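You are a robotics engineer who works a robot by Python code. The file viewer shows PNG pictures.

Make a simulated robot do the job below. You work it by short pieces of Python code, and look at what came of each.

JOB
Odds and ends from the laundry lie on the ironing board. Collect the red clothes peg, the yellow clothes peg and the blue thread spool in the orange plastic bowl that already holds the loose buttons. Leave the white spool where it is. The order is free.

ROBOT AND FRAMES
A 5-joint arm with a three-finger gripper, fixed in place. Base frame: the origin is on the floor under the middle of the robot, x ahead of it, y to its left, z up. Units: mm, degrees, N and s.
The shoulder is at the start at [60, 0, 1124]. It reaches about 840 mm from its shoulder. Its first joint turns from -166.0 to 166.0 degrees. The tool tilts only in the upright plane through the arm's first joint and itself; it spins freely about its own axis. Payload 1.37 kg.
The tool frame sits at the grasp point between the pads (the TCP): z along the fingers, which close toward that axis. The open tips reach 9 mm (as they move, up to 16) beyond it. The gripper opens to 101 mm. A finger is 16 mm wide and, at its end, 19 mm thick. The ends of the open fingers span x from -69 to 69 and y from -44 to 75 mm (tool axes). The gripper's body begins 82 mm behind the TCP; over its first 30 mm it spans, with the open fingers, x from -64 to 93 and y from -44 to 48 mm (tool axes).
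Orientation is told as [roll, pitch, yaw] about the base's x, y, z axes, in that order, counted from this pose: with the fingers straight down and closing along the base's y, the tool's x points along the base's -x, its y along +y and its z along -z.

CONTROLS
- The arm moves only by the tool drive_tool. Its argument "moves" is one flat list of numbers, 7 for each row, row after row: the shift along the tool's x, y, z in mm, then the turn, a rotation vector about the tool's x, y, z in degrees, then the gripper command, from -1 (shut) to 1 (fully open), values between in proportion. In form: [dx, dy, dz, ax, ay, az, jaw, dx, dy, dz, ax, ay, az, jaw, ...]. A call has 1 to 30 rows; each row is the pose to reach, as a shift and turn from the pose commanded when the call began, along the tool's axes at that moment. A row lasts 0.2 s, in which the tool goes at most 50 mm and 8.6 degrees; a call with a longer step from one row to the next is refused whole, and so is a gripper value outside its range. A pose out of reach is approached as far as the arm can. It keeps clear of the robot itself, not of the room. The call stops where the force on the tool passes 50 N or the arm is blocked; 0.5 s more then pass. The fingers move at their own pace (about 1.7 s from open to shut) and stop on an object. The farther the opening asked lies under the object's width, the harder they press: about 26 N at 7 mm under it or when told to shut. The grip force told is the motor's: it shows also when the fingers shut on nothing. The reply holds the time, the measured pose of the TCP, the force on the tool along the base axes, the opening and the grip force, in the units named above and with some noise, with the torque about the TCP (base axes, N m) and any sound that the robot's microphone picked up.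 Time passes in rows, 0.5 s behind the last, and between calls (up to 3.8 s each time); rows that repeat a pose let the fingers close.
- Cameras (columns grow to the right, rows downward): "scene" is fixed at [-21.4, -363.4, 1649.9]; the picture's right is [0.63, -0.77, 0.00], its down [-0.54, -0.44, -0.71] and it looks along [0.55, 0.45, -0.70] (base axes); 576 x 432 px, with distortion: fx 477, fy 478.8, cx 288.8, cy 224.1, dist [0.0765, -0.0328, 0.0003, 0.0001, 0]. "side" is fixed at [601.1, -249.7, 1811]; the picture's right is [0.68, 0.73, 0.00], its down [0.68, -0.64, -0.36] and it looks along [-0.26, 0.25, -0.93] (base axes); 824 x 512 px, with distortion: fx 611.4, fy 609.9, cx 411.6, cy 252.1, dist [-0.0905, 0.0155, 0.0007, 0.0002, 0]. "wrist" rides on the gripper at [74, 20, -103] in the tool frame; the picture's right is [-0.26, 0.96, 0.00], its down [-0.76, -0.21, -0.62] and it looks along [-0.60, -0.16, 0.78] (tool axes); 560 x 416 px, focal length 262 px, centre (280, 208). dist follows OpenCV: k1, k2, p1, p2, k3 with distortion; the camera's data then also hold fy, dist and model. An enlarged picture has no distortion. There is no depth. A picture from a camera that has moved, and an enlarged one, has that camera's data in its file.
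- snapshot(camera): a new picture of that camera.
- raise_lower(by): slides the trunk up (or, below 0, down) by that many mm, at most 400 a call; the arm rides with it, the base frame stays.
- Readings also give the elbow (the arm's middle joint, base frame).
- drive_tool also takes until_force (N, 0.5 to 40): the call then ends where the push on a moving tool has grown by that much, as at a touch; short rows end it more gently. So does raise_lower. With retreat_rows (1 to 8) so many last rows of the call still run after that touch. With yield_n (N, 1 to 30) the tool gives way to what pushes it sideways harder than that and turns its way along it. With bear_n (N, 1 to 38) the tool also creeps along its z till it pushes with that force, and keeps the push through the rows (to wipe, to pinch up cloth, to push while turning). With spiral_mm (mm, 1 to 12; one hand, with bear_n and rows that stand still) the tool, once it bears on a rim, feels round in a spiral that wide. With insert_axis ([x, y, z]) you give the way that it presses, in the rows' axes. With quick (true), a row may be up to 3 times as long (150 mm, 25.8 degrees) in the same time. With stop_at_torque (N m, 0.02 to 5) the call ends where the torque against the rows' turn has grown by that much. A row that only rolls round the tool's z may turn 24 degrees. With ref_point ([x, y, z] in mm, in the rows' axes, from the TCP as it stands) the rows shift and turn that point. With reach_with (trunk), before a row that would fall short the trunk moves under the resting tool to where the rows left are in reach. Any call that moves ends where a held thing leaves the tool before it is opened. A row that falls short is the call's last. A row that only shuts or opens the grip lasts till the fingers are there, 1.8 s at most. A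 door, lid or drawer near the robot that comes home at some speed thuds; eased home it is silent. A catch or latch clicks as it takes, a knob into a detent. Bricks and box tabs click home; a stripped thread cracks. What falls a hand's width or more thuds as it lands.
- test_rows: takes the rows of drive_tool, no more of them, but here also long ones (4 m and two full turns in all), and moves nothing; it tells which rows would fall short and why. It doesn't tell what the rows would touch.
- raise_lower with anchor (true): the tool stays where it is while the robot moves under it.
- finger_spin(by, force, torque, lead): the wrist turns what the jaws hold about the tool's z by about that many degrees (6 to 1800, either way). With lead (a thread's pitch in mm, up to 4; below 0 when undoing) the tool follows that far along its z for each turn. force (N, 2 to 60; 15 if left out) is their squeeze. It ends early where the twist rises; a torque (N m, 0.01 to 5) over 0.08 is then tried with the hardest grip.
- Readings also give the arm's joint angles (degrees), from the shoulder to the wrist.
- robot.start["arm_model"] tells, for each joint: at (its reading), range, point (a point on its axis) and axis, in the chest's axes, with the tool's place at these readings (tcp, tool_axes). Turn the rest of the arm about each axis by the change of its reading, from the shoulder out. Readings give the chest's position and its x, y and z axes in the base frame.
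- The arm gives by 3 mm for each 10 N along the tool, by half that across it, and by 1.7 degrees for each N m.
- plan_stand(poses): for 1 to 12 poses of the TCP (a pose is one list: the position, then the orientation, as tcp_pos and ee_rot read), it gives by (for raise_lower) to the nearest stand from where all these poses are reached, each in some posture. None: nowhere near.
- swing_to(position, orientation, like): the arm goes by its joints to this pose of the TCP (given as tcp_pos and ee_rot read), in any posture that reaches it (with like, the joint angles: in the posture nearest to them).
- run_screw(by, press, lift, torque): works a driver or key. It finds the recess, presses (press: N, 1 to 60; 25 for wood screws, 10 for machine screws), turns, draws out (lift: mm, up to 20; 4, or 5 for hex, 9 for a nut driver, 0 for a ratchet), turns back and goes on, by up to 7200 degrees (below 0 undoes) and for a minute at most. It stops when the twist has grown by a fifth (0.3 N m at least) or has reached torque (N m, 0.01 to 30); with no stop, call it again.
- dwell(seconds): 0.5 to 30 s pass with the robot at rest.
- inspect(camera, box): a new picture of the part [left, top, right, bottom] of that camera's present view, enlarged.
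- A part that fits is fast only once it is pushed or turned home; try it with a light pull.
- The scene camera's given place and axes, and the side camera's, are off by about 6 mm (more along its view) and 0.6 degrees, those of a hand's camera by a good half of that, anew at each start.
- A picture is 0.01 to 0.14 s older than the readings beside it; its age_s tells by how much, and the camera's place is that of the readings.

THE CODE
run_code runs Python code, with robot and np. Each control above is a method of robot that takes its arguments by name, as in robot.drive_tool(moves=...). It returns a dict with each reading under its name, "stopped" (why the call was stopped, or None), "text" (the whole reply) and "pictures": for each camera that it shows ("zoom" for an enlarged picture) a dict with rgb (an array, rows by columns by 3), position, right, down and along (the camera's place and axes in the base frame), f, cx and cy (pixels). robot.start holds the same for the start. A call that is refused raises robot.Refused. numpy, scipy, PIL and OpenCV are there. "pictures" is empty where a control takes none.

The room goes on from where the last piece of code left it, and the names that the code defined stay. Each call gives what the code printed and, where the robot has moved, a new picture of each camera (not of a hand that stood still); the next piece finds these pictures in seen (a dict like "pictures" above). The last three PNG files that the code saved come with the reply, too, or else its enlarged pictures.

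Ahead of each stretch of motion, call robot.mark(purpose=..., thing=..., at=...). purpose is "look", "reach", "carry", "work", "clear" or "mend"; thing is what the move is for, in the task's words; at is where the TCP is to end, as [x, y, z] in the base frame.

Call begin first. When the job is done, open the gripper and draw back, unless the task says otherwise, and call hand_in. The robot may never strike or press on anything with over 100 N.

Request:
begin()

```text
The code runs in /workdir/runs/start0.
clock: 0.0
tcp_pos: [379.1, 88.6, 1231.1]
ee_rot: [-0.1, 0.0, 0.0]
force: [-0.5, 0.0, -0.6]
ft_torque: [0.01, 0.0, 0.03]
grip_width: 98.6
grip_force: 0.1
joint angles: [-15.3, 5.3, 0.0, 91.1, 0.0, 83.6, 15.3]
elbow: [124.6, 19.8, 1457.0]
trunk travel left (down, up): [-523.0, 67.0]
chest position: [-0.7, 0.3, 1127.5]
chest axes: [[1.0, 0.0, 0.0004], [0.0, 1.0, -0.0009], [-0.0004, 0.0009, 1.0]]
at 0 s; pictures: scene, wrist, side
```

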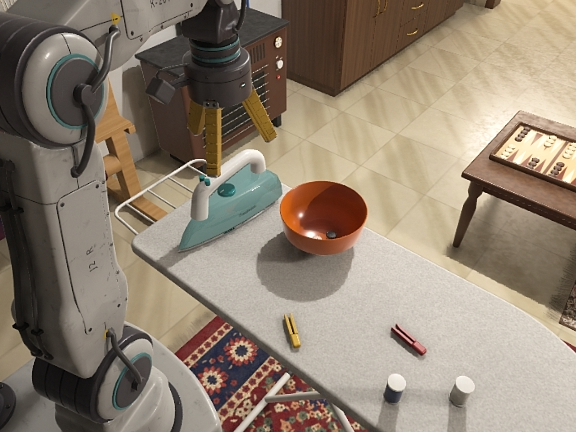

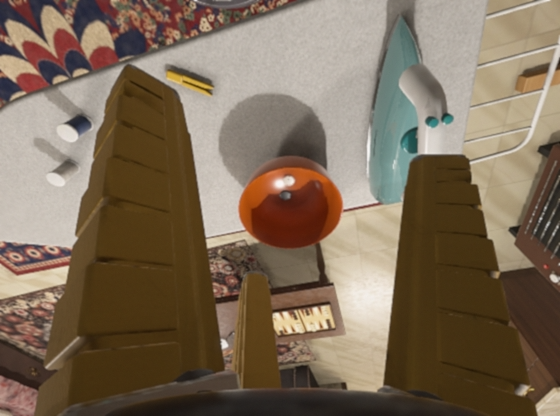

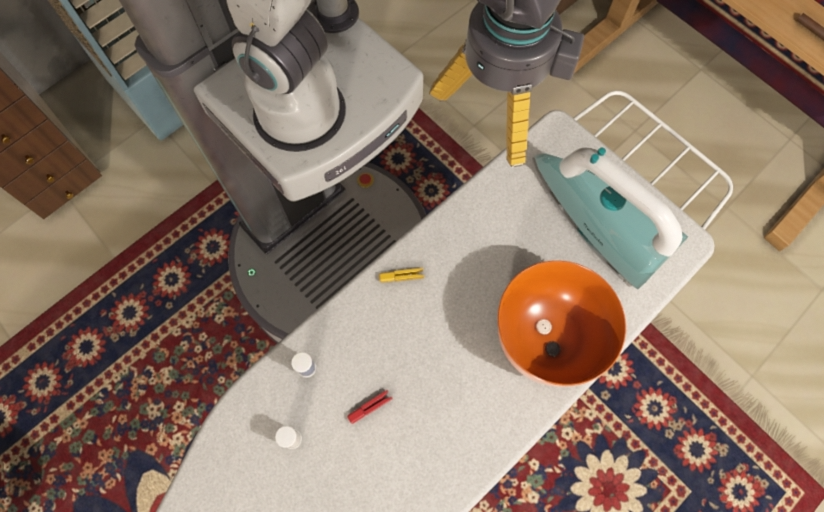

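```python
import json
from PIL import Image
s=robot.start
for k,v in s.items():
    if k!='pictures': print(k,':',v)
for c,p in s['pictures'].items():
    print(c,{k:v for k,v in p.items() if k!='rgb'})
a=robot.inspect(camera='side',box=[250,240,450,460])
b=robot.inspect(camera='scene',box=[260,290,490,420])
for r in (a,b):
    print({k:v for k,v in r['pictures']['zoom'].items() if k!='rgb'}, r['pictures']['zoom']['rgb'].shape)
```

```text
stopped : None
text : clock: 0.0
tcp_pos: [379.1, 88.6, 1231.1]
ee_rot: [-0.1, 0.0, 0.0]
force: [-0.5, 0.0, -0.6]
ft_torque: [0.01, 0.0, 0.03]
grip_width: 98.6
grip_force: 0.1
joint angles: [-15.3, 5.3, 0.0, 91.1, 0.0, 83.6, 15.3]
elbow: [124.6, 19.8, 1457.0]
trunk travel left (down, up): [-523.0, 67.0]
chest position: [-0.7, 0.3, 1127.5]
chest axes: [[1.0, 0.0, 0.0004], [0.0, 1.0, -0.0009], [-0.0004, 0.0009, 1.0]]
clock : 0.0
tcp_pos : [379.1, 88.6, 1231.1]
ee_rot : [-0.1, 0.0, 0.0]
force : [-0.5, 0.0, -0.6]
ft_torque : [0.01, 0.0, 0.03]
grip_width : 98.6
grip_force : 0.1
joint angles : [-15.3, 5.3, 0.0, 91.1, 0.0, 83.6, 15.3]
elbow : [124.6, 19.8, 1457.0]
trunk travel left (down, up) : [-523.0, 67.0]
chest position : [-0.7, 0.3, 1127.5]
chest axes : [[1.0, 0.0, 0.0004], [0.0, 1.0, -0.0009], [-0.0004, 0.0009, 1.0]]
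arm_model : {'at': [-15.27, 5.3, 0.0, 91.12, 0.0, 83.59, 15.26], 'range': [[-164.0, 164.0], [-84.0, 118.0], [0.0, 0.0], [2.0, 147.0], [0.0, 0.0], [-115.0, 115.0], [-172.0, 172.0]], 'point': [[60.4, -0.8, -161.3], [60.5, -1.0, -4.9], [69.6, 1.4, 95.9], [124.4, 16.1, 328.1], [208.9, 39.2, 353.5], [380.5, 86.0, 333.4], [380.5, 86.1, 263.4]], 'axis': [[-0.0004, 0.0009, -1.0], [-0.2633, 0.9647, 0.001], [0.0, 0.0, 0.0], [-0.2633, 0.9647, 0.001], [0.0, 0.0, 0.0], [-0.2633, 0.9647, 0.001], [-0.0006, 0.0008, -1.0]], 'slides': [False, False, False, False, False, False, False], 'tcp': [380.4, 86.2, 98.5], 'tool_axes': [[-1.0, 0.0, 0.0006], [0.0, 1.0, 0.0008], [-0.0006, 0.0008, -1.0]]}
scene {'position': array([ -21.4, -363.4, 1649.9]), 'right': array([ 0.6325, -0.7745,  0.    ]), 'down': array([-0.5433, -0.4437, -0.7127]), 'along': array([ 0.552 ,  0.4508, -0.7015]), 'f': 477.0, 'cx': 288.8, 'cy': 224.1, 'fy': 478.8, 'dist': array([ 0.0765, -0.0328,  0.0003,  0.0001,  0.    ]), 'model': 'radial', 'age_s': 0.053}
wrist {'position': array([ 306.1,  109.2, 1335.3]), 'right': array([2.641e-01, 9.645e-01, 9.000e-04]), 'down': array([ 0.7564, -0.2077,  0.6203]), 'along': array([ 0.5984, -0.1631, -0.7844]), 'f': 261.5, 'cx': 280.0, 'cy': 208.0, 'age_s': 0.037}
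side {'position': array([ 601.1, -249.7, 1811. ]), 'right': array([0.6844, 0.7291, 0.    ]), 'down': array([ 0.6799, -0.6381, -0.3612]), 'along': array([-0.2634,  0.2472, -0.9325]), 'f': 611.4, 'cx': 411.6, 'cy': 252.1, 'fy': 609.9, 'dist': array([-0.0905,  0.0155,  0.0007,  0.0002,  0.    ]), 'model': 'radial', 'age_s': 0.056}
{'position': array([ 601.1, -249.7, 1811. ]), 'right': array([0.6844, 0.7291, 0.    ]), 'down': array([ 0.6799, -0.6381, -0.3612]), 'along': array([-0.2634,  0.2472, -0.9325]), 'f': 1394.7, 'cx': 555.1, 'cy': 27.8, 'age_s': 0.056} (511, 824, 3)
{'position': array([ -21.4, -363.4, 1649.9]), 'right': array([ 0.6325, -0.7745,  0.    ]), 'down': array([-0.5433, -0.4437, -0.7127]), 'along': array([ 0.552 ,  0.4508, -0.7015]), 'f': 1209.3, 'cx': 72.7, 'cy': -109.0, 'age_s': 0.053} (435, 576, 3)
at 0 s; pictures: 002_zoom.png, 003_zoom.png
```

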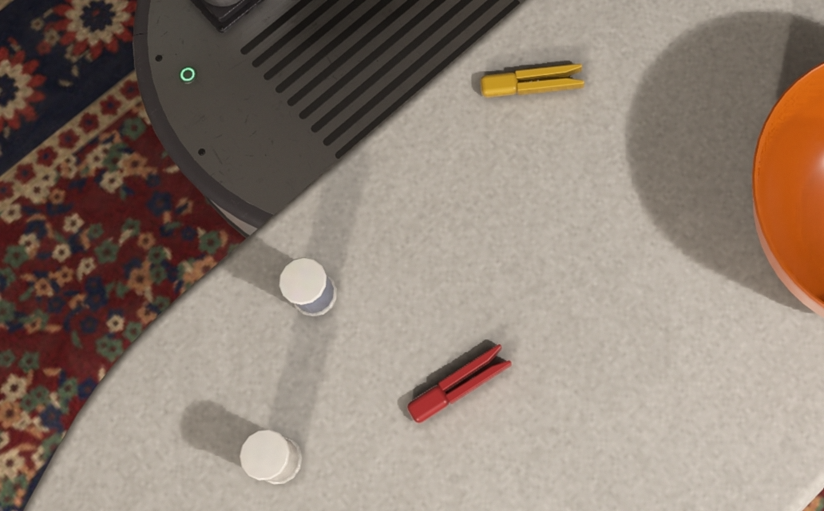

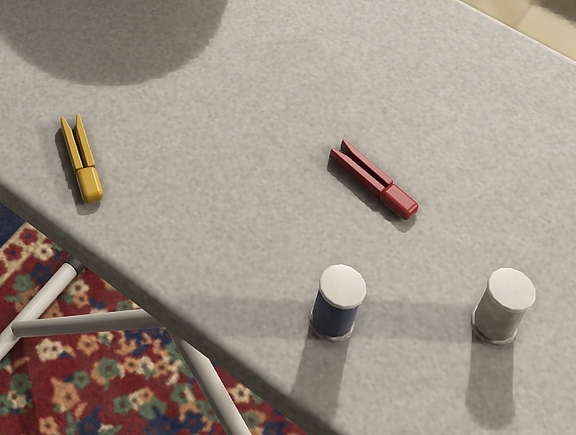

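```python
import cv2
def ray(p,u,v):
    if 'dist' in p and p.get('dist') is not None:
        K=np.array([[p['f'],0,p['cx']],[0,p.get('fy',p['f']),p['cy']],[0,0,1]])
        x,y=cv2.undistortPoints(np.array([[[u,v]]],float),K,np.array(p['dist'],float))[0,0]
    else:
        x=(u-p['cx'])/p['f'];y=(v-p['cy'])/p.get('fy',p['f'])
    d=np.array(p['right'])*x+np.array(p['down'])*y+np.array(p['along'])
    return np.array(p['position'],float),d/np.linalg.norm(d)
def proj(p,X):
    X=np.atleast_2d(X)-p['position']
    c=np.stack([X@p['right'],X@p['down'],X@p['along']],1)
    K=np.array([[p['f'],0,p['cx']],[0,p.get('fy',p['f']),p['cy']],[0,0,1]])
    d=np.array(p['dist'],float) if 'dist' in p else np.zeros(5)
    return cv2.projectPoints(c,np.zeros(3),np.zeros(3),K,d)[0][:,0]
def tri(rs):
    A=np.zeros((3,3));b=np.zeros(3)
    for o,d in rs:
        M=np.eye(3)-np.outer(d,d);A+=M;b+=M@o
    X=np.linalg.solve(A,b)
    return X,[round(float(np.linalg.norm(np.cross(X-o,d))),1) for o,d in rs]
def onz(r,z):
    o,d=r;return o+d*(z-o[2])/d[2]
Z={}
def zoom(name,cam,cx,cy,w):
    H,W=robot.start['pictures'][cam]['rgb'].shape[:2]
    h=w*H/W
    r=robot.inspect(camera=cam,box=[cx-w/2,cy-h/2,cx+w/2,cy+h/2])
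    Z[name]=r['pictures']['zoom'];return Z[name]
def sheet(names,fn,cols=2):
    ims=[Z[n]['rgb'] for n in names]
    H=max(i.shape[0] for i in ims);W=max(i.shape[1] for i in ims)
    rows=(len(ims)+cols-1)//cols
    S=np.zeros((H*rows,W*cols,3),np.uint8)
    for k,i in enumerate(ims):
        S[(k//cols)*H:(k//cols)*H+i.shape[0],(k%cols)*W:(k%cols)*W+i.shape[1]]=i
    Image.fromarray(S).save(fn);print(fn,names,W,H)
A=a['pictures']['zoom'];B=b['pictures']['zoom']
for n,pa,pb in [('y head',(483,86),(93,199)),('y tip1',(582,66),(62,117)),('y tip2',(584,84),(79,114)),('r head',(413,413),(412,210)),('r tip1',(500,346),(332,151)),('r tip2',(510,363),(343,140)),('blue top',(303,281),(342,286)),('white top',(265,455),(511,289))]:
    print(n,tri([ray(A,*pa),ray(B,*pb)]))
zoom('sy','side',401,275,137);zoom('sr','side',370,406,137);zoom('sb','side',303,365,137);zoom('sbowl','side',562,323,230)
zoom('cy','scene',292,331,96);zoom('cr','scene',408,339,96);zoom('cb','scene',395,388,96);zoom('cbowl','scene',323,220,120)
zoom('wy','wrist',190,82,93);zoom('wb','wrist',70,150,130);zoom('wbowl','wrist',290,200,150)
sheet(['sy','sr','sb','sbowl'],'s.png');sheet(['cy','cr','cb','cbowl'],'c.png');sheet(['wy','wb','wbowl'],'w.png')
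```

```text
y head (array([341.17984798, -78.89471947, 893.94746187]), [6.2, 6.2])
y tip1 (array([378.66541819, -19.68274019, 898.49137942]), [6.0, 6.0])
y tip2 (array([389.00941191, -27.63203899, 898.02638587]), [6.0, 6.0])
r head (array([ 473.50559467, -258.75540157,  897.42876661]), [6.2, 6.2])
r tip1 (array([ 480.4992675 , -190.362568  ,  897.22658585]), [6.3, 6.3])
r tip2 (array([ 492.91774954, -192.55224454,  898.6247453 ]), [5.8, 5.8])
blue top (array([ 371.18728439, -255.80293721,  936.66519607]), [5.8, 5.8])
white top (array([ 436.37538687, -339.26881455,  936.89690656]), [5.9, 5.9])
s.png ['sy', 'sr', 'sb', 'sbowl'] 824 511
c.png ['cy', 'cr', 'cb', 'cbowl'] 576 435
w.png ['wy', 'wb', 'wbowl'] 560 416
at 0 s; pictures: s.png, c.png, w.png
```

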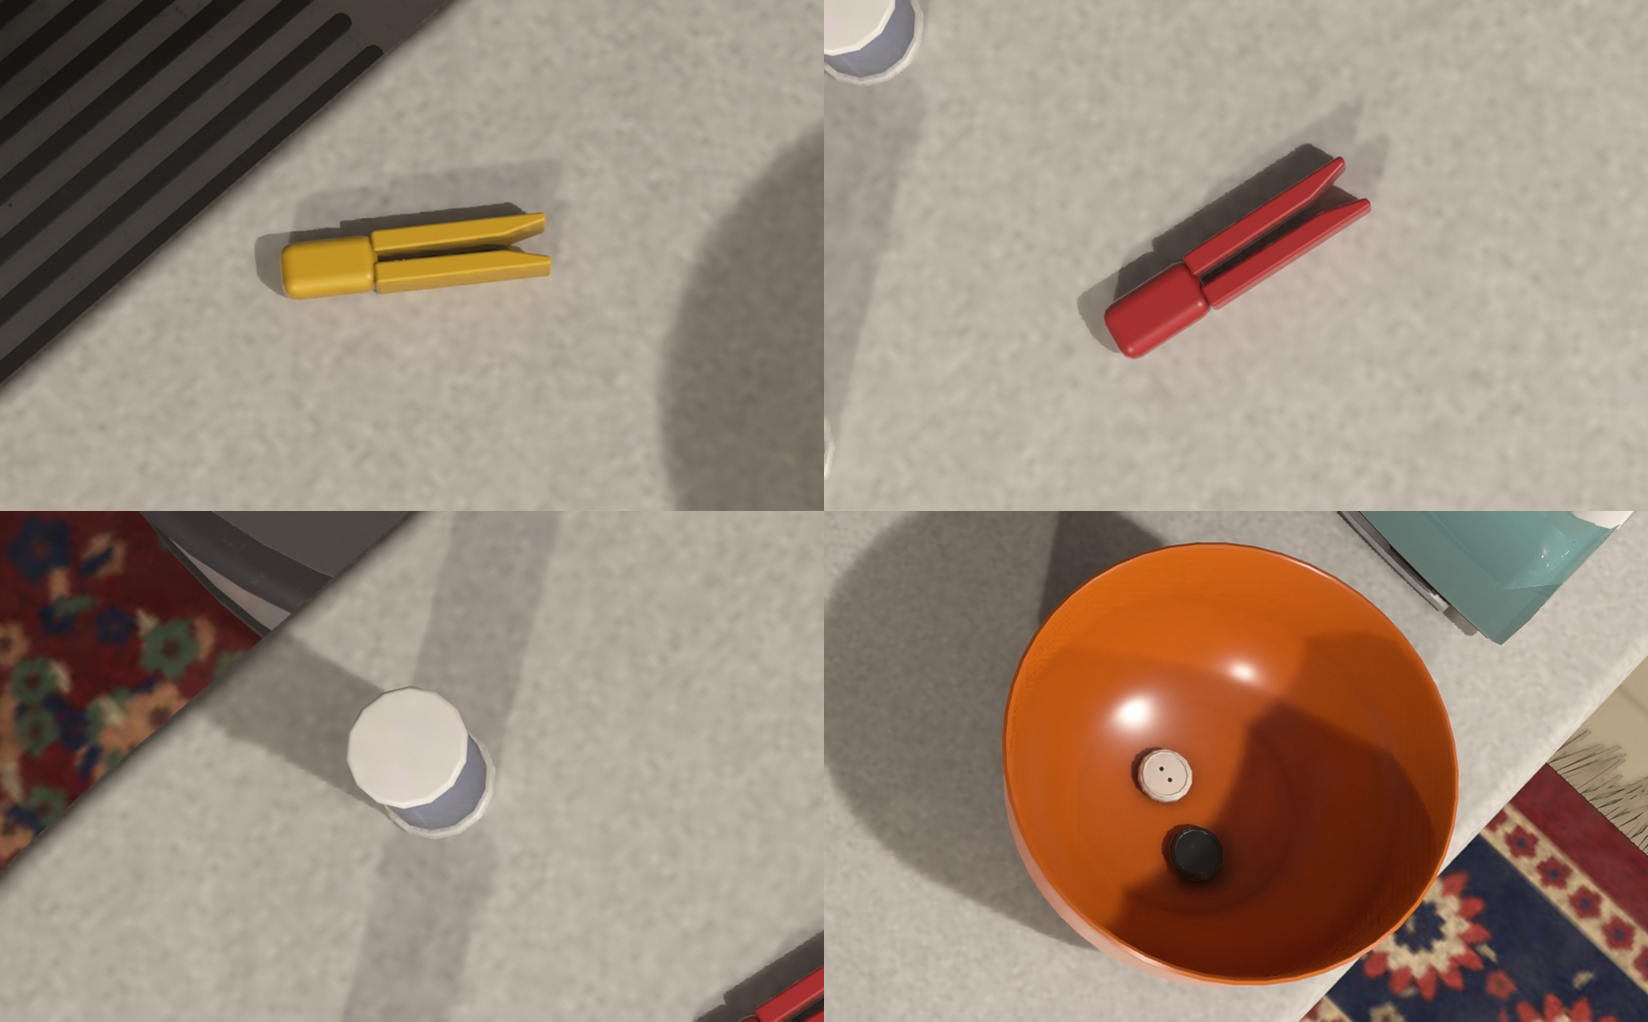

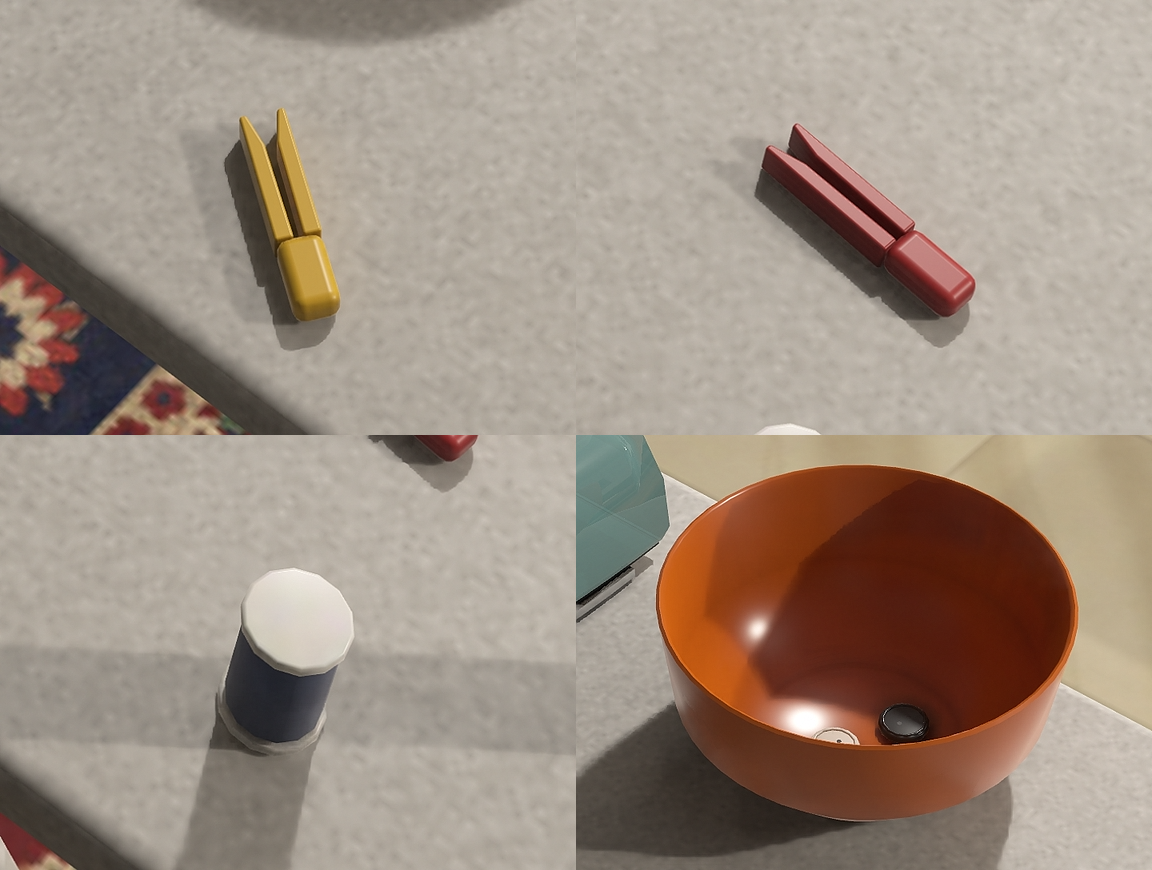

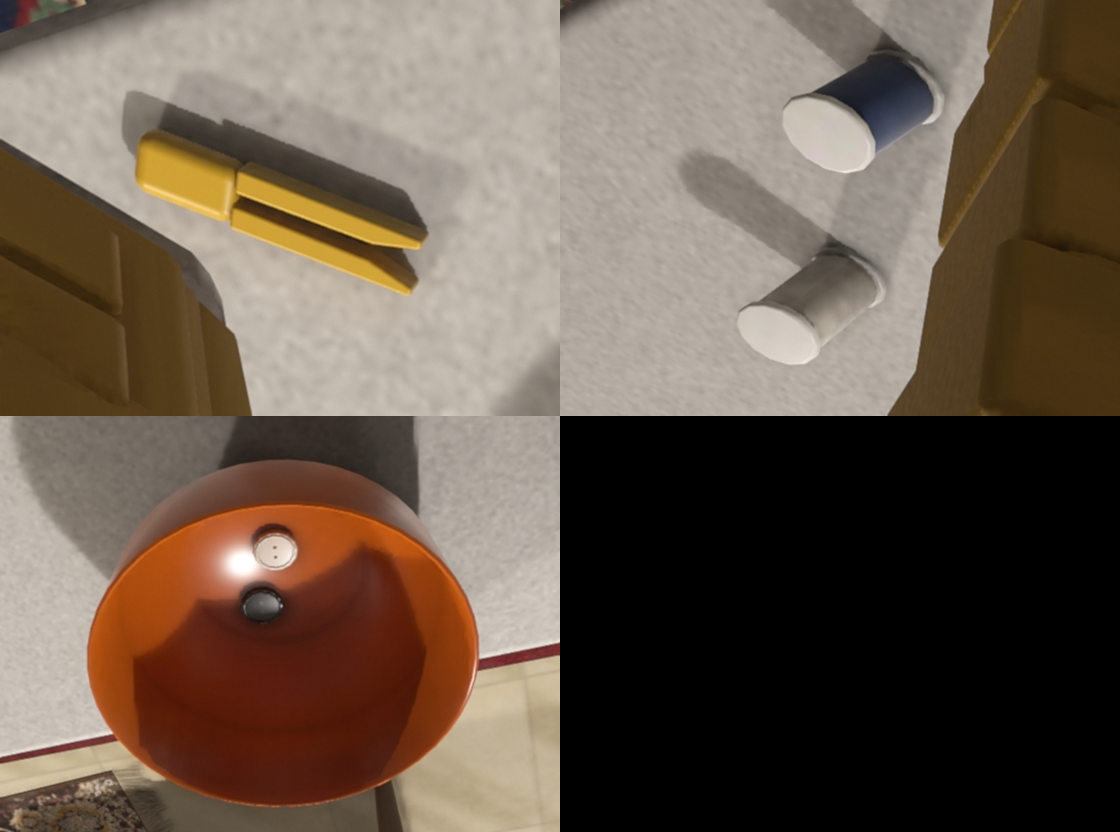

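```python
from scipy.optimize import least_squares
from scipy.spatial.transform import Rotation as Ro
Z['A']=A;Z['B']=B
camof={'A':'side','B':'scene'}
def cam_of(n): return camof.get(n) or {'s':'side','c':'scene','w':'wrist'}[n[0]]
obs={
'yt1':[('sy',543,216),('cy',243,119),('wy',423,241)],
'yt2':[('sy',549,260),('cy',281,110),('wy',412,290)],
'yh':[('sy',326,262),('cy',308,268),('wy',185,180)],
'bt':[('sb',408,235),('cb',297,183),('wb',267,134)],
'wt':[('A',265,455),('B',511,289),('wb',217,335)],
'wbut':[('sbowl',342,263),('wbowl',275,135)],
'kbut':[('sbowl',373,342),('cbowl',328,285),('wbowl',262,190)],
'rt1':[('sr',517,160),('cr',194,148)],
'rt2':[('sr',544,203),('cr',221,126)],
'rh':[('sr',332,308),('cr',355,266)],
}
cams=['side','scene','wrist']
def corr(p,e):
    Rm=np.stack([p['right'],p['down'],p['along']],1)
    q=dict(p);q['position']=p['position']+Rm@e[:3]
    R2=Rm@Ro.from_rotvec(np.radians(e[3:])).as_matrix()
    q['right'],q['down'],q['along']=R2.T
    return q
def BA():
    names=list(obs)
    X0=[tri([ray(Z[n],u,v) for n,u,v in obs[k]])[0] for k in names]
    def res(x):
        E=x[:18].reshape(3,6);X=x[18:].reshape(-1,3);r=[]
        for i,c in enumerate(cams):
            f=0.55 if c=='wrist' else 1
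            r+=list(E[i]/(f*np.array([4,4,7,.4,.4,.4])))
        for k,P in zip(names,X):
            for n,u,v in obs[k]:
                q=corr(Z[n],E[cams.index(cam_of(n))])
                dist=np.linalg.norm(P-q['position'])
                r+=list((proj(q,P)[0]-[u,v])/q['f']*dist/0.5)
        return np.array(r)
    so=least_squares(res,np.r_[np.zeros(18),np.ravel(X0)])
    C=np.linalg.inv(so.jac.T@so.jac);sd=np.sqrt(np.diag(C))[18:].reshape(-1,3)
    E=so.x[:18].reshape(3,6);X=dict(zip(names,so.x[18:].reshape(-1,3)))
    print('cost',so.cost,'maxres',np.abs(so.fun[18:]).max());print(E.round(2))
    for k,s_ in zip(names,sd):print(k,X[k].round(1),s_.round(1))
    return dict(zip(cams,E)),X
E,X=BA()
def CZ(n): return corr(Z[n],E[cam_of(n)])
# bowl rim
rim={'sbowl':[(181,235),(390,32),(634,265),(420,473),(240,95),(560,110)],'cbowl':[(81,168),(285,30),(502,178),(295,314)],'wbowl':[(88,240),(283,86),(479,235),(283,390)]}
def rr(x):
    return [np.linalg.norm(onz(ray(CZ(n),u,v),x[2])[:2]-x[:2])-x[3] for n in rim for u,v in rim[n]]
so=least_squares(rr,[540,70,980,85],loss='soft_l1');print(so.x,so.fun.round(1))
print('spool bottom',[ (z,proj(CZ('cb'),[X['bt'][0],X['bt'][1],z]).round(),proj(CZ('sb'),[X['bt'][0],X['bt'][1],z]).round()) for z in (880,885,890,895)])
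zoom('sg','side',505,90,300);zoom('cg','scene',215,100,220)
sheet(['sg','cg'],'g.png')
```

```text
cost 3.85747319140741 maxres 0.7815943923887776
[[-0.77  0.93 -4.26 -0.32  0.07  0.07]
 [-2.62 -3.52  1.21  0.11 -0.15 -0.1 ]
 [-0.74 -0.67  2.14  0.08  0.11  0.03]]
yt1 [381.  -17.8 896.9] [2.9 2.5 5.4]
yt2 [391.1 -25.3 897.5] [2.9 2.6 5.3]
yh [351.3 -68.8 899.1] [2.8 2.6 5.3]
bt [ 374.5 -254.8  937.9] [2.9 3.4 4.8]
wt [ 440.2 -338.5  937.9] [3.1 3.9 4.9]
wbut [577.6  53.3 895.9] [3.7 2.7 5.4]
kbut [610.5  37.7 895.3] [3.9 2.7 5.5]
rt1 [ 484.3 -189.1  899.1] [3.3 3.1 5.3]
rt2 [ 496.8 -191.3  898.7] [3.3 3.2 5.3]
rh [ 479.4 -246.9  898.5] [3.3 3.4 5.3]
[592.76164993  50.74663081 977.28141855  90.84513704] [-0.1  0.5  0.  -0.3 -1.1 -1.8  0.8 -0.6 -0.3  0.3  0.4 -0.3  0.7  1.2]
spool bottom [(880, array([[264., 284.]]), array([[445., 277.]])), (885, array([[267., 276.]]), array([[442., 273.]])), (890, array([[270., 268.]]), array([[439., 270.]])), (895, array([[272., 259.]]), array([[435., 266.]]))]
Traceback (most recent call last):
  File "code3", line 53, in <module>
    zoom('sg','side',505,90,300);zoom('cg','scene',215,100,220)
    ~~~~^^^^^^^^^^^^^^^^^^^^^^^^
  File "code2", line 28, in zoom
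    r=robot.inspect(camera=cam,box=[cx-w/2,cy-h/2,cx+w/2,cy+h/2])
Refused: -3.2038834951456323 is not a number from 0 to 512
at 0 s; pictures: none, as the robot has not moved
```

```python
zoom('sg','side',490,110,220);zoom('cg','scene',230,130,140)
zoom('wf1','wrist',145,95,110);zoom('wf2','wrist',440,175,110);zoom('wf3','wrist',255,290,93)
sheet(['sg','cg'],'g.png');sheet(['wf1','wf2','wf3'],'f.png')
def Rtool(rot): return Ro.from_euler('xyz',rot,degrees=True).as_matrix()@np.diag([-1.,1,-1])
R0=Rtool(s['ee_rot']);P0=np.array(s['tcp_pos'])
for ang,n in ((-30,'wf1'),(90,'wf2'),(210,'wf3')):
    u=np.array([np.cos(np.radians(ang)),np.sin(np.radians(ang)),0]);t=np.array([-u[1],u[0],0])
    for r_,z_ in ((50,9),(58,9),(74,0)):
        P=[P0+R0@(u*r_+t*k+[0,0,z_]) for k in (-8,8)]
        print(ang,r_,z_,proj(CZ(n),P).round().tolist(),proj(CZ('sg'),P).round().tolist(),proj(CZ('cg'),P).round().tolist())
print(R0.T@(Z['wf1']['position']-P0))
```

```text
g.png ['sg', 'cg'] 824 511
f.png ['wf1', 'wf2', 'wf3'] 560 416
-30 50 9 [[489.0, 403.0], [597.0, 269.0]] [[262.0, 254.0], [276.0, 213.0]] [[265.0, 393.0], [220.0, 388.0]]
-30 58 9 [[407.0, 339.0], [512.0, 196.0]] [[238.0, 248.0], [252.0, 207.0]] [[259.0, 407.0], [214.0, 403.0]]
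-30 74 0 [[172.0, 231.0], [276.0, 57.0]] [[190.0, 219.0], [204.0, 178.0]] [[244.0, 416.0], [198.0, 411.0]]
90 50 9 [[-29.0, 86.0], [-23.0, 230.0]] [[513.0, 166.0], [550.0, 197.0]] [[169.0, 267.0], [200.0, 248.0]]
90 58 9 [[62.0, 64.0], [61.0, 212.0]] [[530.0, 152.0], [567.0, 182.0]] [[154.0, 259.0], [185.0, 241.0]]
90 74 0 [[301.0, 64.0], [281.0, 223.0]] [[569.0, 106.0], [607.0, 136.0]] [[122.0, 224.0], [153.0, 206.0]]
210 50 9 [[381.0, -2.0], [230.0, -28.0]] [[493.0, 403.0], [443.0, 414.0]] [[402.0, 267.0], [415.0, 291.0]]
210 58 9 [[363.0, 47.0], [216.0, 22.0]] [[501.0, 425.0], [450.0, 436.0]] [[422.0, 263.0], [436.0, 286.0]]
210 74 0 [[327.0, 204.0], [182.0, 182.0]] [[521.0, 456.0], [470.0, 467.0]] [[461.0, 234.0], [476.0, 257.0]]
[  73.           20.41810541 -104.23579506]
at 0 s; pictures: g.png, f.png
```

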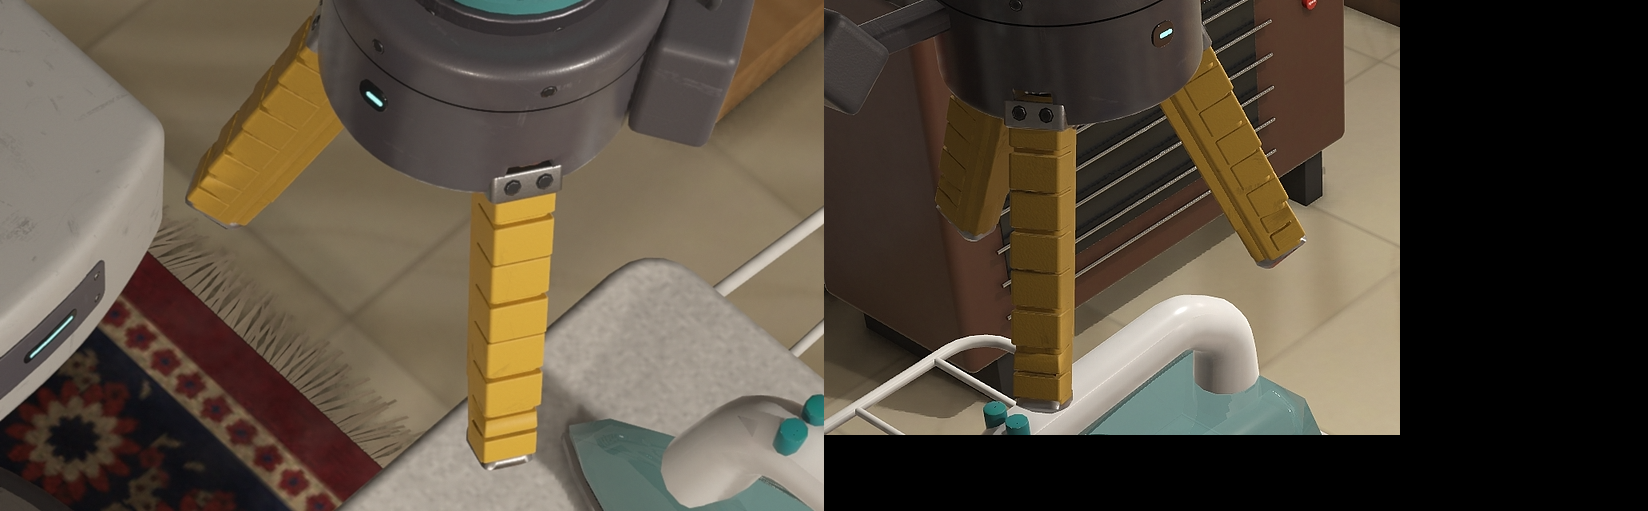

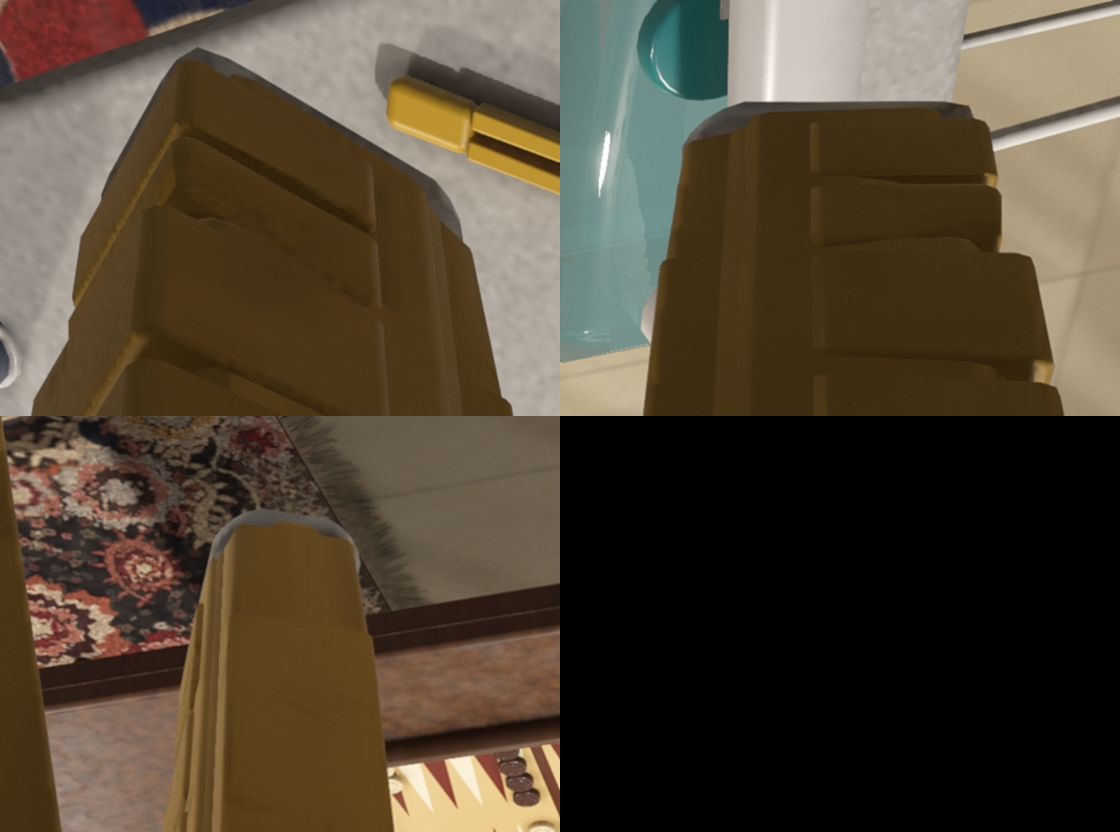

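```python
cmd={'p':np.array([379.1,88.6,1231.1]),'yaw':0.0,'w':101.0}
def jaw(w): return float(np.clip(2*w/101-1,-1,1))
def rows_from(poses):
    R=Rtool([0,0,cmd['yaw']]);out=[]
    for p,y,w in poses:
        out+=list(R.T@(np.array(p)-cmd['p']))+[0,0,-(y-cmd['yaw']),jaw(w)]
    return [float(v) for v in out]
def plan(vias,yaw,w,blend=45,vmax=42,acc=14,yspan=(0,1),wspan=(0,1)):
    P=[cmd['p']]+[np.array(v,float) for v in vias];pts=[P[0]]
    for i in range(1,len(P)-1):
        a_=P[i-1]-P[i];b_=P[i+1]-P[i];la=np.linalg.norm(a_);lb=np.linalg.norm(b_)
        A_=P[i]+a_/la*min(blend,la*(0.8 if i==1 else .5));B_=P[i]+b_/lb*min(blend,lb*(0.8 if i==len(P)-2 else .5))
        pts+=[(1-t)**2*A_+2*t*(1-t)*P[i]+t*t*B_ for t in np.linspace(0,1,15)]
    pts=np.array(pts+[P[-1]]);S=np.r_[0,np.cumsum(np.linalg.norm(np.diff(pts,axis=0),axis=1))];L=S[-1]
    ss=np.linspace(0,L,600);ds=ss[1]
    fy=lambda s_:cmd['yaw']+(yaw-cmd['yaw'])*np.clip((s_/L-yspan[0])/(yspan[1]-yspan[0]),0,1)
    fw=lambda s_:cmd['w']+(w-cmd['w'])*np.clip((s_/L-wspan[0])/(wspan[1]-wspan[0]),0,1)
    v=np.minimum(vmax,8.2/np.maximum(np.abs(np.gradient(fy(ss),ds)),1e-6));v[0]=v[-1]=0
    for i in range(1,600):v[i]=min(v[i],np.sqrt(v[i-1]**2+2*acc*ds))
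    for i in range(598,-1,-1):v[i]=min(v[i],np.sqrt(v[i+1]**2+2*acc*0.7*ds))
    T=np.r_[0,np.cumsum(2*ds/(v[1:]+v[:-1]))];n=int(np.ceil(T[-1]))
    sk=np.interp(np.arange(1,n+1)/n*T[-1],T,ss)
    return [(np.array([np.interp(s_,S,pts[:,j]) for j in range(3)]),float(fy(s_)),float(fw(s_))) for s_ in sk]
def go(poses,**kw):
    r=robot.drive_tool(moves=rows_from(poses),**kw)
    p,y,w=poses[-1]
    if r['stopped']: cmd.update(p=np.array(r['tcp_pos']),yaw=r['ee_rot'][2],w=w)
    else: cmd.update(p=np.array(p,float),yaw=y,w=w)
    print(r['text']);return r
S0=corr(s['pictures']['side'],E['side']);C0=corr(s['pictures']['scene'],E['scene'])
print('iron handle',tri([ray(S0,668,230),ray(C0,253,155)]),'heel',onz(ray(S0,638,287),900))
ps=plan([[360,-46,1040],[360,-46,955]],-6.3,62,blend=60,wspan=(0,.7),yspan=(0,.8))
t=robot.test_rows(moves=rows_from(ps));print(len(ps),t['text'])
```

```text
iron handle (array([ 608.66579181,  259.81451625, 1005.06015794]), [3.0, 3.0]) heel [638.31708841 208.28895099 900.        ]
12 every row is in reach
at 0 s; pictures: scene, wrist, side
```

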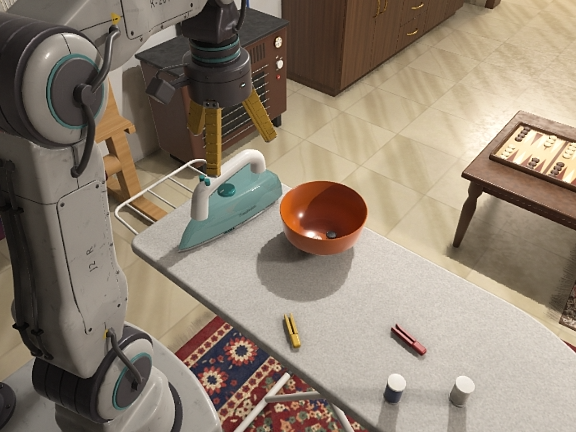

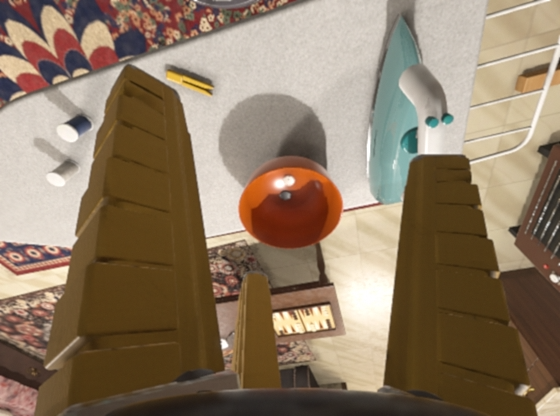

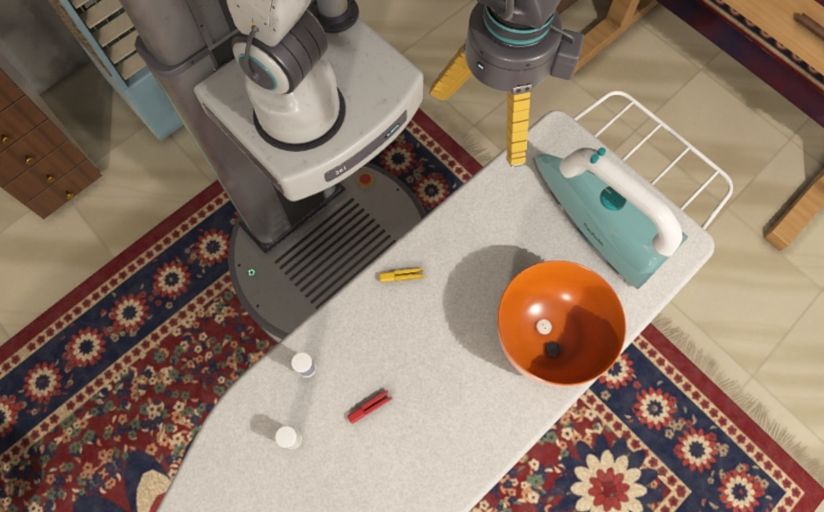

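```python
q=robot.plan_stand(poses=[[360,-46,900,0,0,-6.3],[585,35,912,0,0,-85],[478,-223,900,0,0,-101],[593,51,920,0,0,-25],[374,-255,920,0,0,-25],[593,51,1040,0,0,-25]])
print(q['text'])
robot.mark(purpose='reach',thing='yellow clothes peg',at=[360,-46,906])
r=go(ps)
```

```text
by: 0.0
clock: 3.4
tcp_pos: [360.9, -48.1, 957.3]
ee_rot: [0.0, 0.3, -6.2]
force: [0.1, 0.7, -0.5]
ft_torque: [-0.02, -0.03, -0.01]
grip_width: 60.4
grip_force: 2.3
joint angles: [9.0, 24.5, 0.0, 132.9, 0.0, 22.7, -2.9]
elbow: [227.7, -28.1, 1415.8]
joints allow a turn about the tool's z of: [170.0, -170.0]
trunk travel left (down, up): [-523.0, 67.0]
chest position: [-0.4, -0.1, 1127.5]
chest axes: [[1.0, 0.0, 0.0002], [0.0, 1.0, -0.0006], [-0.0002, 0.0006, 1.0]]
at 3 s; pictures: scene, wrist, side
```

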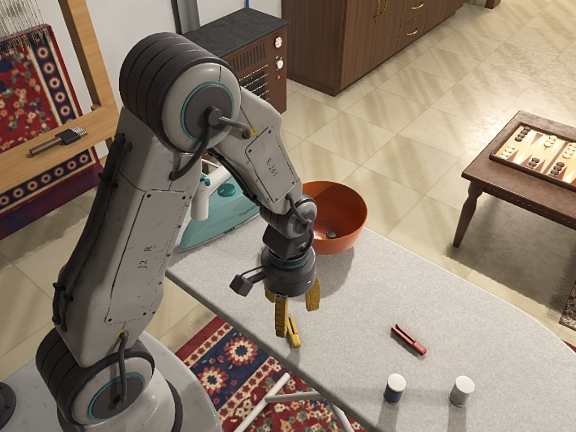

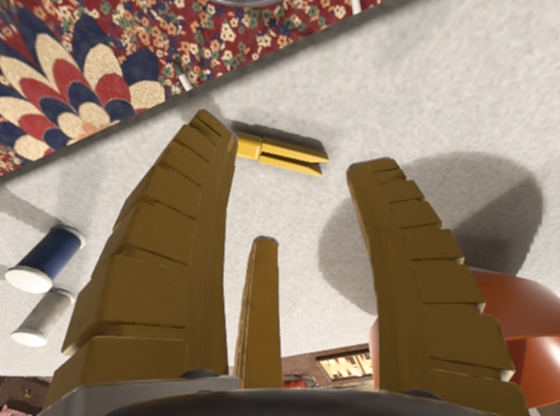

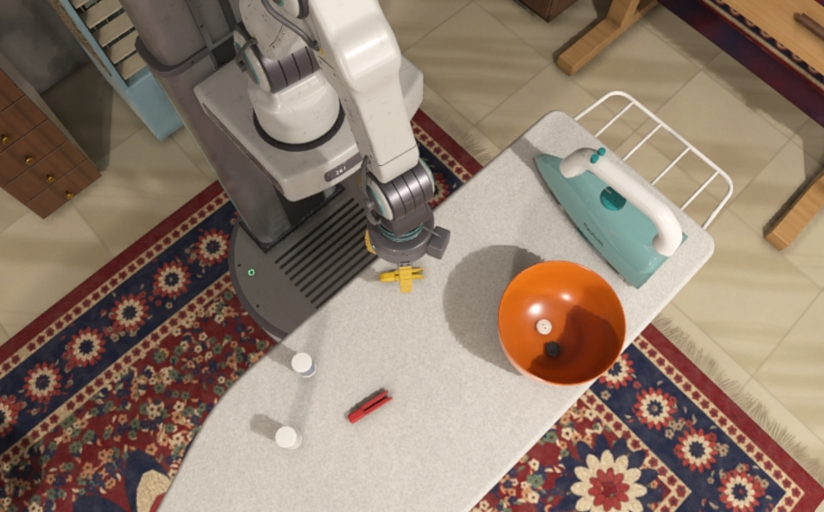

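```python
zoom('wy2','wrist',285,155,140);zoom('wb2','wrist',85,285,168);zoom('cg2','scene',295,310,120);zoom('sg2','side',402,260,137)
sheet(['wy2','wb2'],'w.png');sheet(['cg2','sg2'],'g.png')
q=robot.snapshot(camera='wrist');print(q['text']);print({k:v for k,v in Z['wy2'].items() if k!='rgb'})
```

```text
w.png ['wy2', 'wb2'] 560 416
g.png ['cg2', 'sg2'] 824 511
taken
{'position': array([ 290.9,  -18.9, 1059.9]), 'right': array([ 0.3651,  0.931 , -0.0012]), 'down': array([ 0.732 , -0.2862,  0.6183]), 'along': array([ 0.5754, -0.2266, -0.7859]), 'f': 1045.8, 'cx': 260.0, 'cy': 420.0, 'age_s': 0.054}
at 3 s; pictures: w.png, g.png
```

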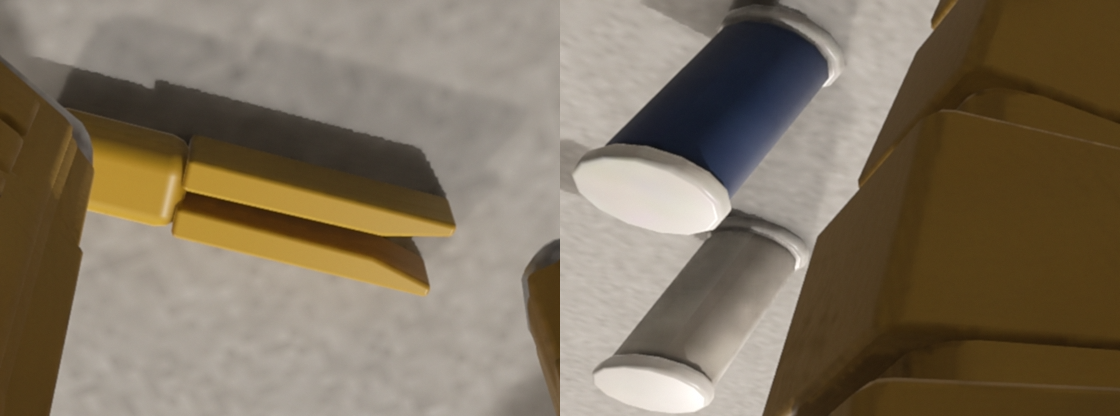

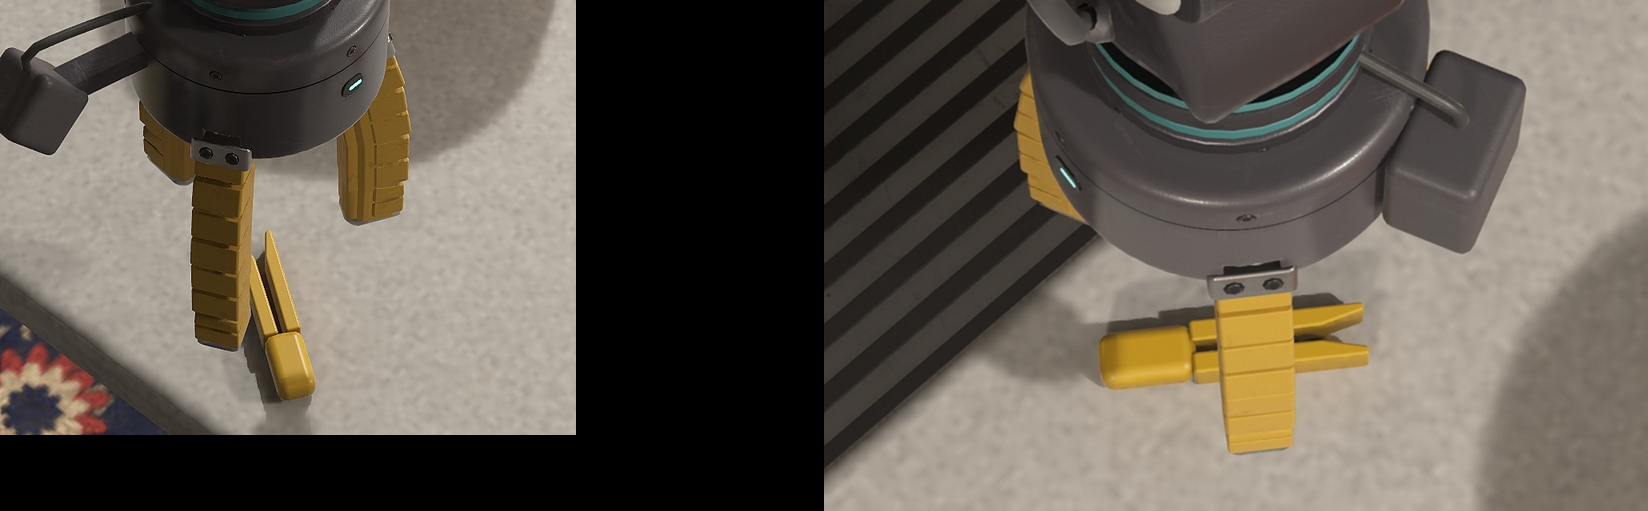

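```python
obs['yt1'].append(('wy2',452,231));obs['yt2'].append(('wy2',427,290))
obs['bt'].append(('wb2',87,195));obs['wt'].append(('wb2',91,389))
obs['yn']=[('wy2',181,197),('sy',375,255),('cy',300,236),('wy',235,200)]
E,X=BA()
for k in ('yt1','yt2','yn'):
    print(k,tri([ray(Z[n],u,v) for n,u,v in obs[k] if n[0]=='w']))
# peg height from the tip's edge
for h in (7,8,9,10,11,12): print(h,proj(CZ('wy2'),X['yt1']-[0,0,h]).round())
# screws on finger root and the LED in both poses
P1=np.array(r['tcp_pos']);R1=Rtool(r['ee_rot'])
for nm,(o0,o1) in {'led':([('sg',374,98),('cg',341,34)],[('sg2',244,177),('cg2',355,85)]),'screw':([('sg',378,45),('cg',192,4)],None)}.items():
    x0=tri([ray(CZ(n),u,v) for n,u,v in o0]);print(nm,R0.T@(x0[0]-P0),x0[1])
    if o1:
        x1=tri([ray(CZ(n),u,v) for n,u,v in o1]);print(nm,R1.T@(x1[0]-P1),x1[1])
for ang in (-30,90,210):
    u=np.array([np.cos(np.radians(ang)),np.sin(np.radians(ang)),0])
    for r_,z_ in ((31,15),(50,15)):
        P=P1+R1@(u*r_+[0,0,z_]);print(ang,r_,proj(CZ('cg2'),P).round(),proj(CZ('sg2'),P).round(),proj(corr(q['pictures']['wrist'],E['wrist']),P).round())
```

```text
cost 9.197633444119118 maxres 1.1864286133312938
[[-1.23  1.15 -7.89 -0.47  0.03  0.01]
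 [-1.61 -4.06 -2.53  0.04 -0.07 -0.21]
 [-0.88 -1.71  2.34 -0.15  0.01 -0.14]]
yt1 [382.2 -20.3 895.6] [2.5 2.1 2.9]
yt2 [392.3 -27.7 895.9] [2.5 2.1 2.8]
yh [352.4 -71.4 897.4] [2.4 2.1 2.8]
bt [ 375.8 -258.2  937. ] [2.4 2.2 2.6]
wt [ 442.  -342.2  937.3] [2.5 2.3 2.6]
wbut [579.6  51.5 894.1] [2.6 2.3 3. ]
kbut [612.7  35.8 893.8] [2.6 2.4 3. ]
rt1 [ 486.2 -192.2  898. ] [2.5 2.3 2.9]
rt2 [ 498.7 -194.4  897.6] [2.5 2.3 2.9]
rh [ 481.3 -250.3  897.4] [2.5 2.3 2.9]
yn [359.9 -61.4 896.7] [2.4 2.1 2.8]
yt1 (array([381.24531676, -18.72115283, 899.4005333 ]), [1.1, 1.1])
yt2 (array([391.29445061, -26.17821209, 899.45995343]), [0.7, 0.7])
yn (array([358.84764997, -59.67424928, 900.45086525]), [0.2, 0.2])
7 [[447. 209.]]
8 [[447. 206.]]
9 [[446. 204.]]
10 [[445. 201.]]
11 [[444. 199.]]
12 [[444. 196.]]
led [  -1.57366028  -43.48129676 -114.9020285 ] [0.4, 0.4]
led [  -1.61206711  -42.75721037 -114.27981748] [0.2, 0.2]
screw [  19.30718596  -13.97644593 -113.42639187] [14.5, 14.5]
-30 31 [[234. 311.]] [[293. 214.]] [[232. 147.]]
-30 50 [[219. 355.]] [[226. 187.]] [[198. 118.]]
90 31 [[200. 194.]] [[501. 190.]] [[338. 172.]]
90 50 [[166. 164.]] [[559. 149.]] [[377. 163.]]
210 31 [[338. 226.]] [[418. 374.]] [[266. 227.]]
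210 50 [[386. 215.]] [[427. 445.]] [[259. 249.]]
at 3 s; pictures: none, as the robot has not moved
```

```python
cmd['p']=np.array([360.7,-47.7,956.8])
zs=[950,940,930,920,914,910,908,906.5,905,904,903,902,901]
ps=[(np.array([358.7,-49.3,z]),-6.3,62) for z in zs]
r=go(ps,until_force=2.5)
zoom('wy3','wrist',290,200,220);zoom('cg3','scene',292,325,96);zoom('sg3','side',402,275,137)
sheet(['wy3','cg3','sg3'],'g.png')
```

```text
clock: 7.1
tcp_pos: [358.3, -48.4, 900.3]
ee_rot: [0.0, 0.2, -6.2]
force: [0.2, -0.3, 1.2]
ft_torque: [0.05, -0.03, -0.04]
grip_width: 60.4
grip_force: 2.6
joint angles: [9.3, 34.5, 0.0, 134.9, 0.0, 10.6, -3.1]
elbow: [275.1, -37.0, 1380.0]
joints allow a turn about the tool's z of: [170.0, -170.0]
trunk travel left (down, up): [-523.0, 67.0]
chest position: [-0.4, -0.1, 1127.6]
chest axes: [[1.0, 0.0, 0.0002], [0.0, 1.0, -0.0006], [-0.0002, 0.0006, 1.0]]
g.png ['wy3', 'cg3', 'sg3'] 824 511
at 7 s; pictures: scene, wrist, side, g.png
```

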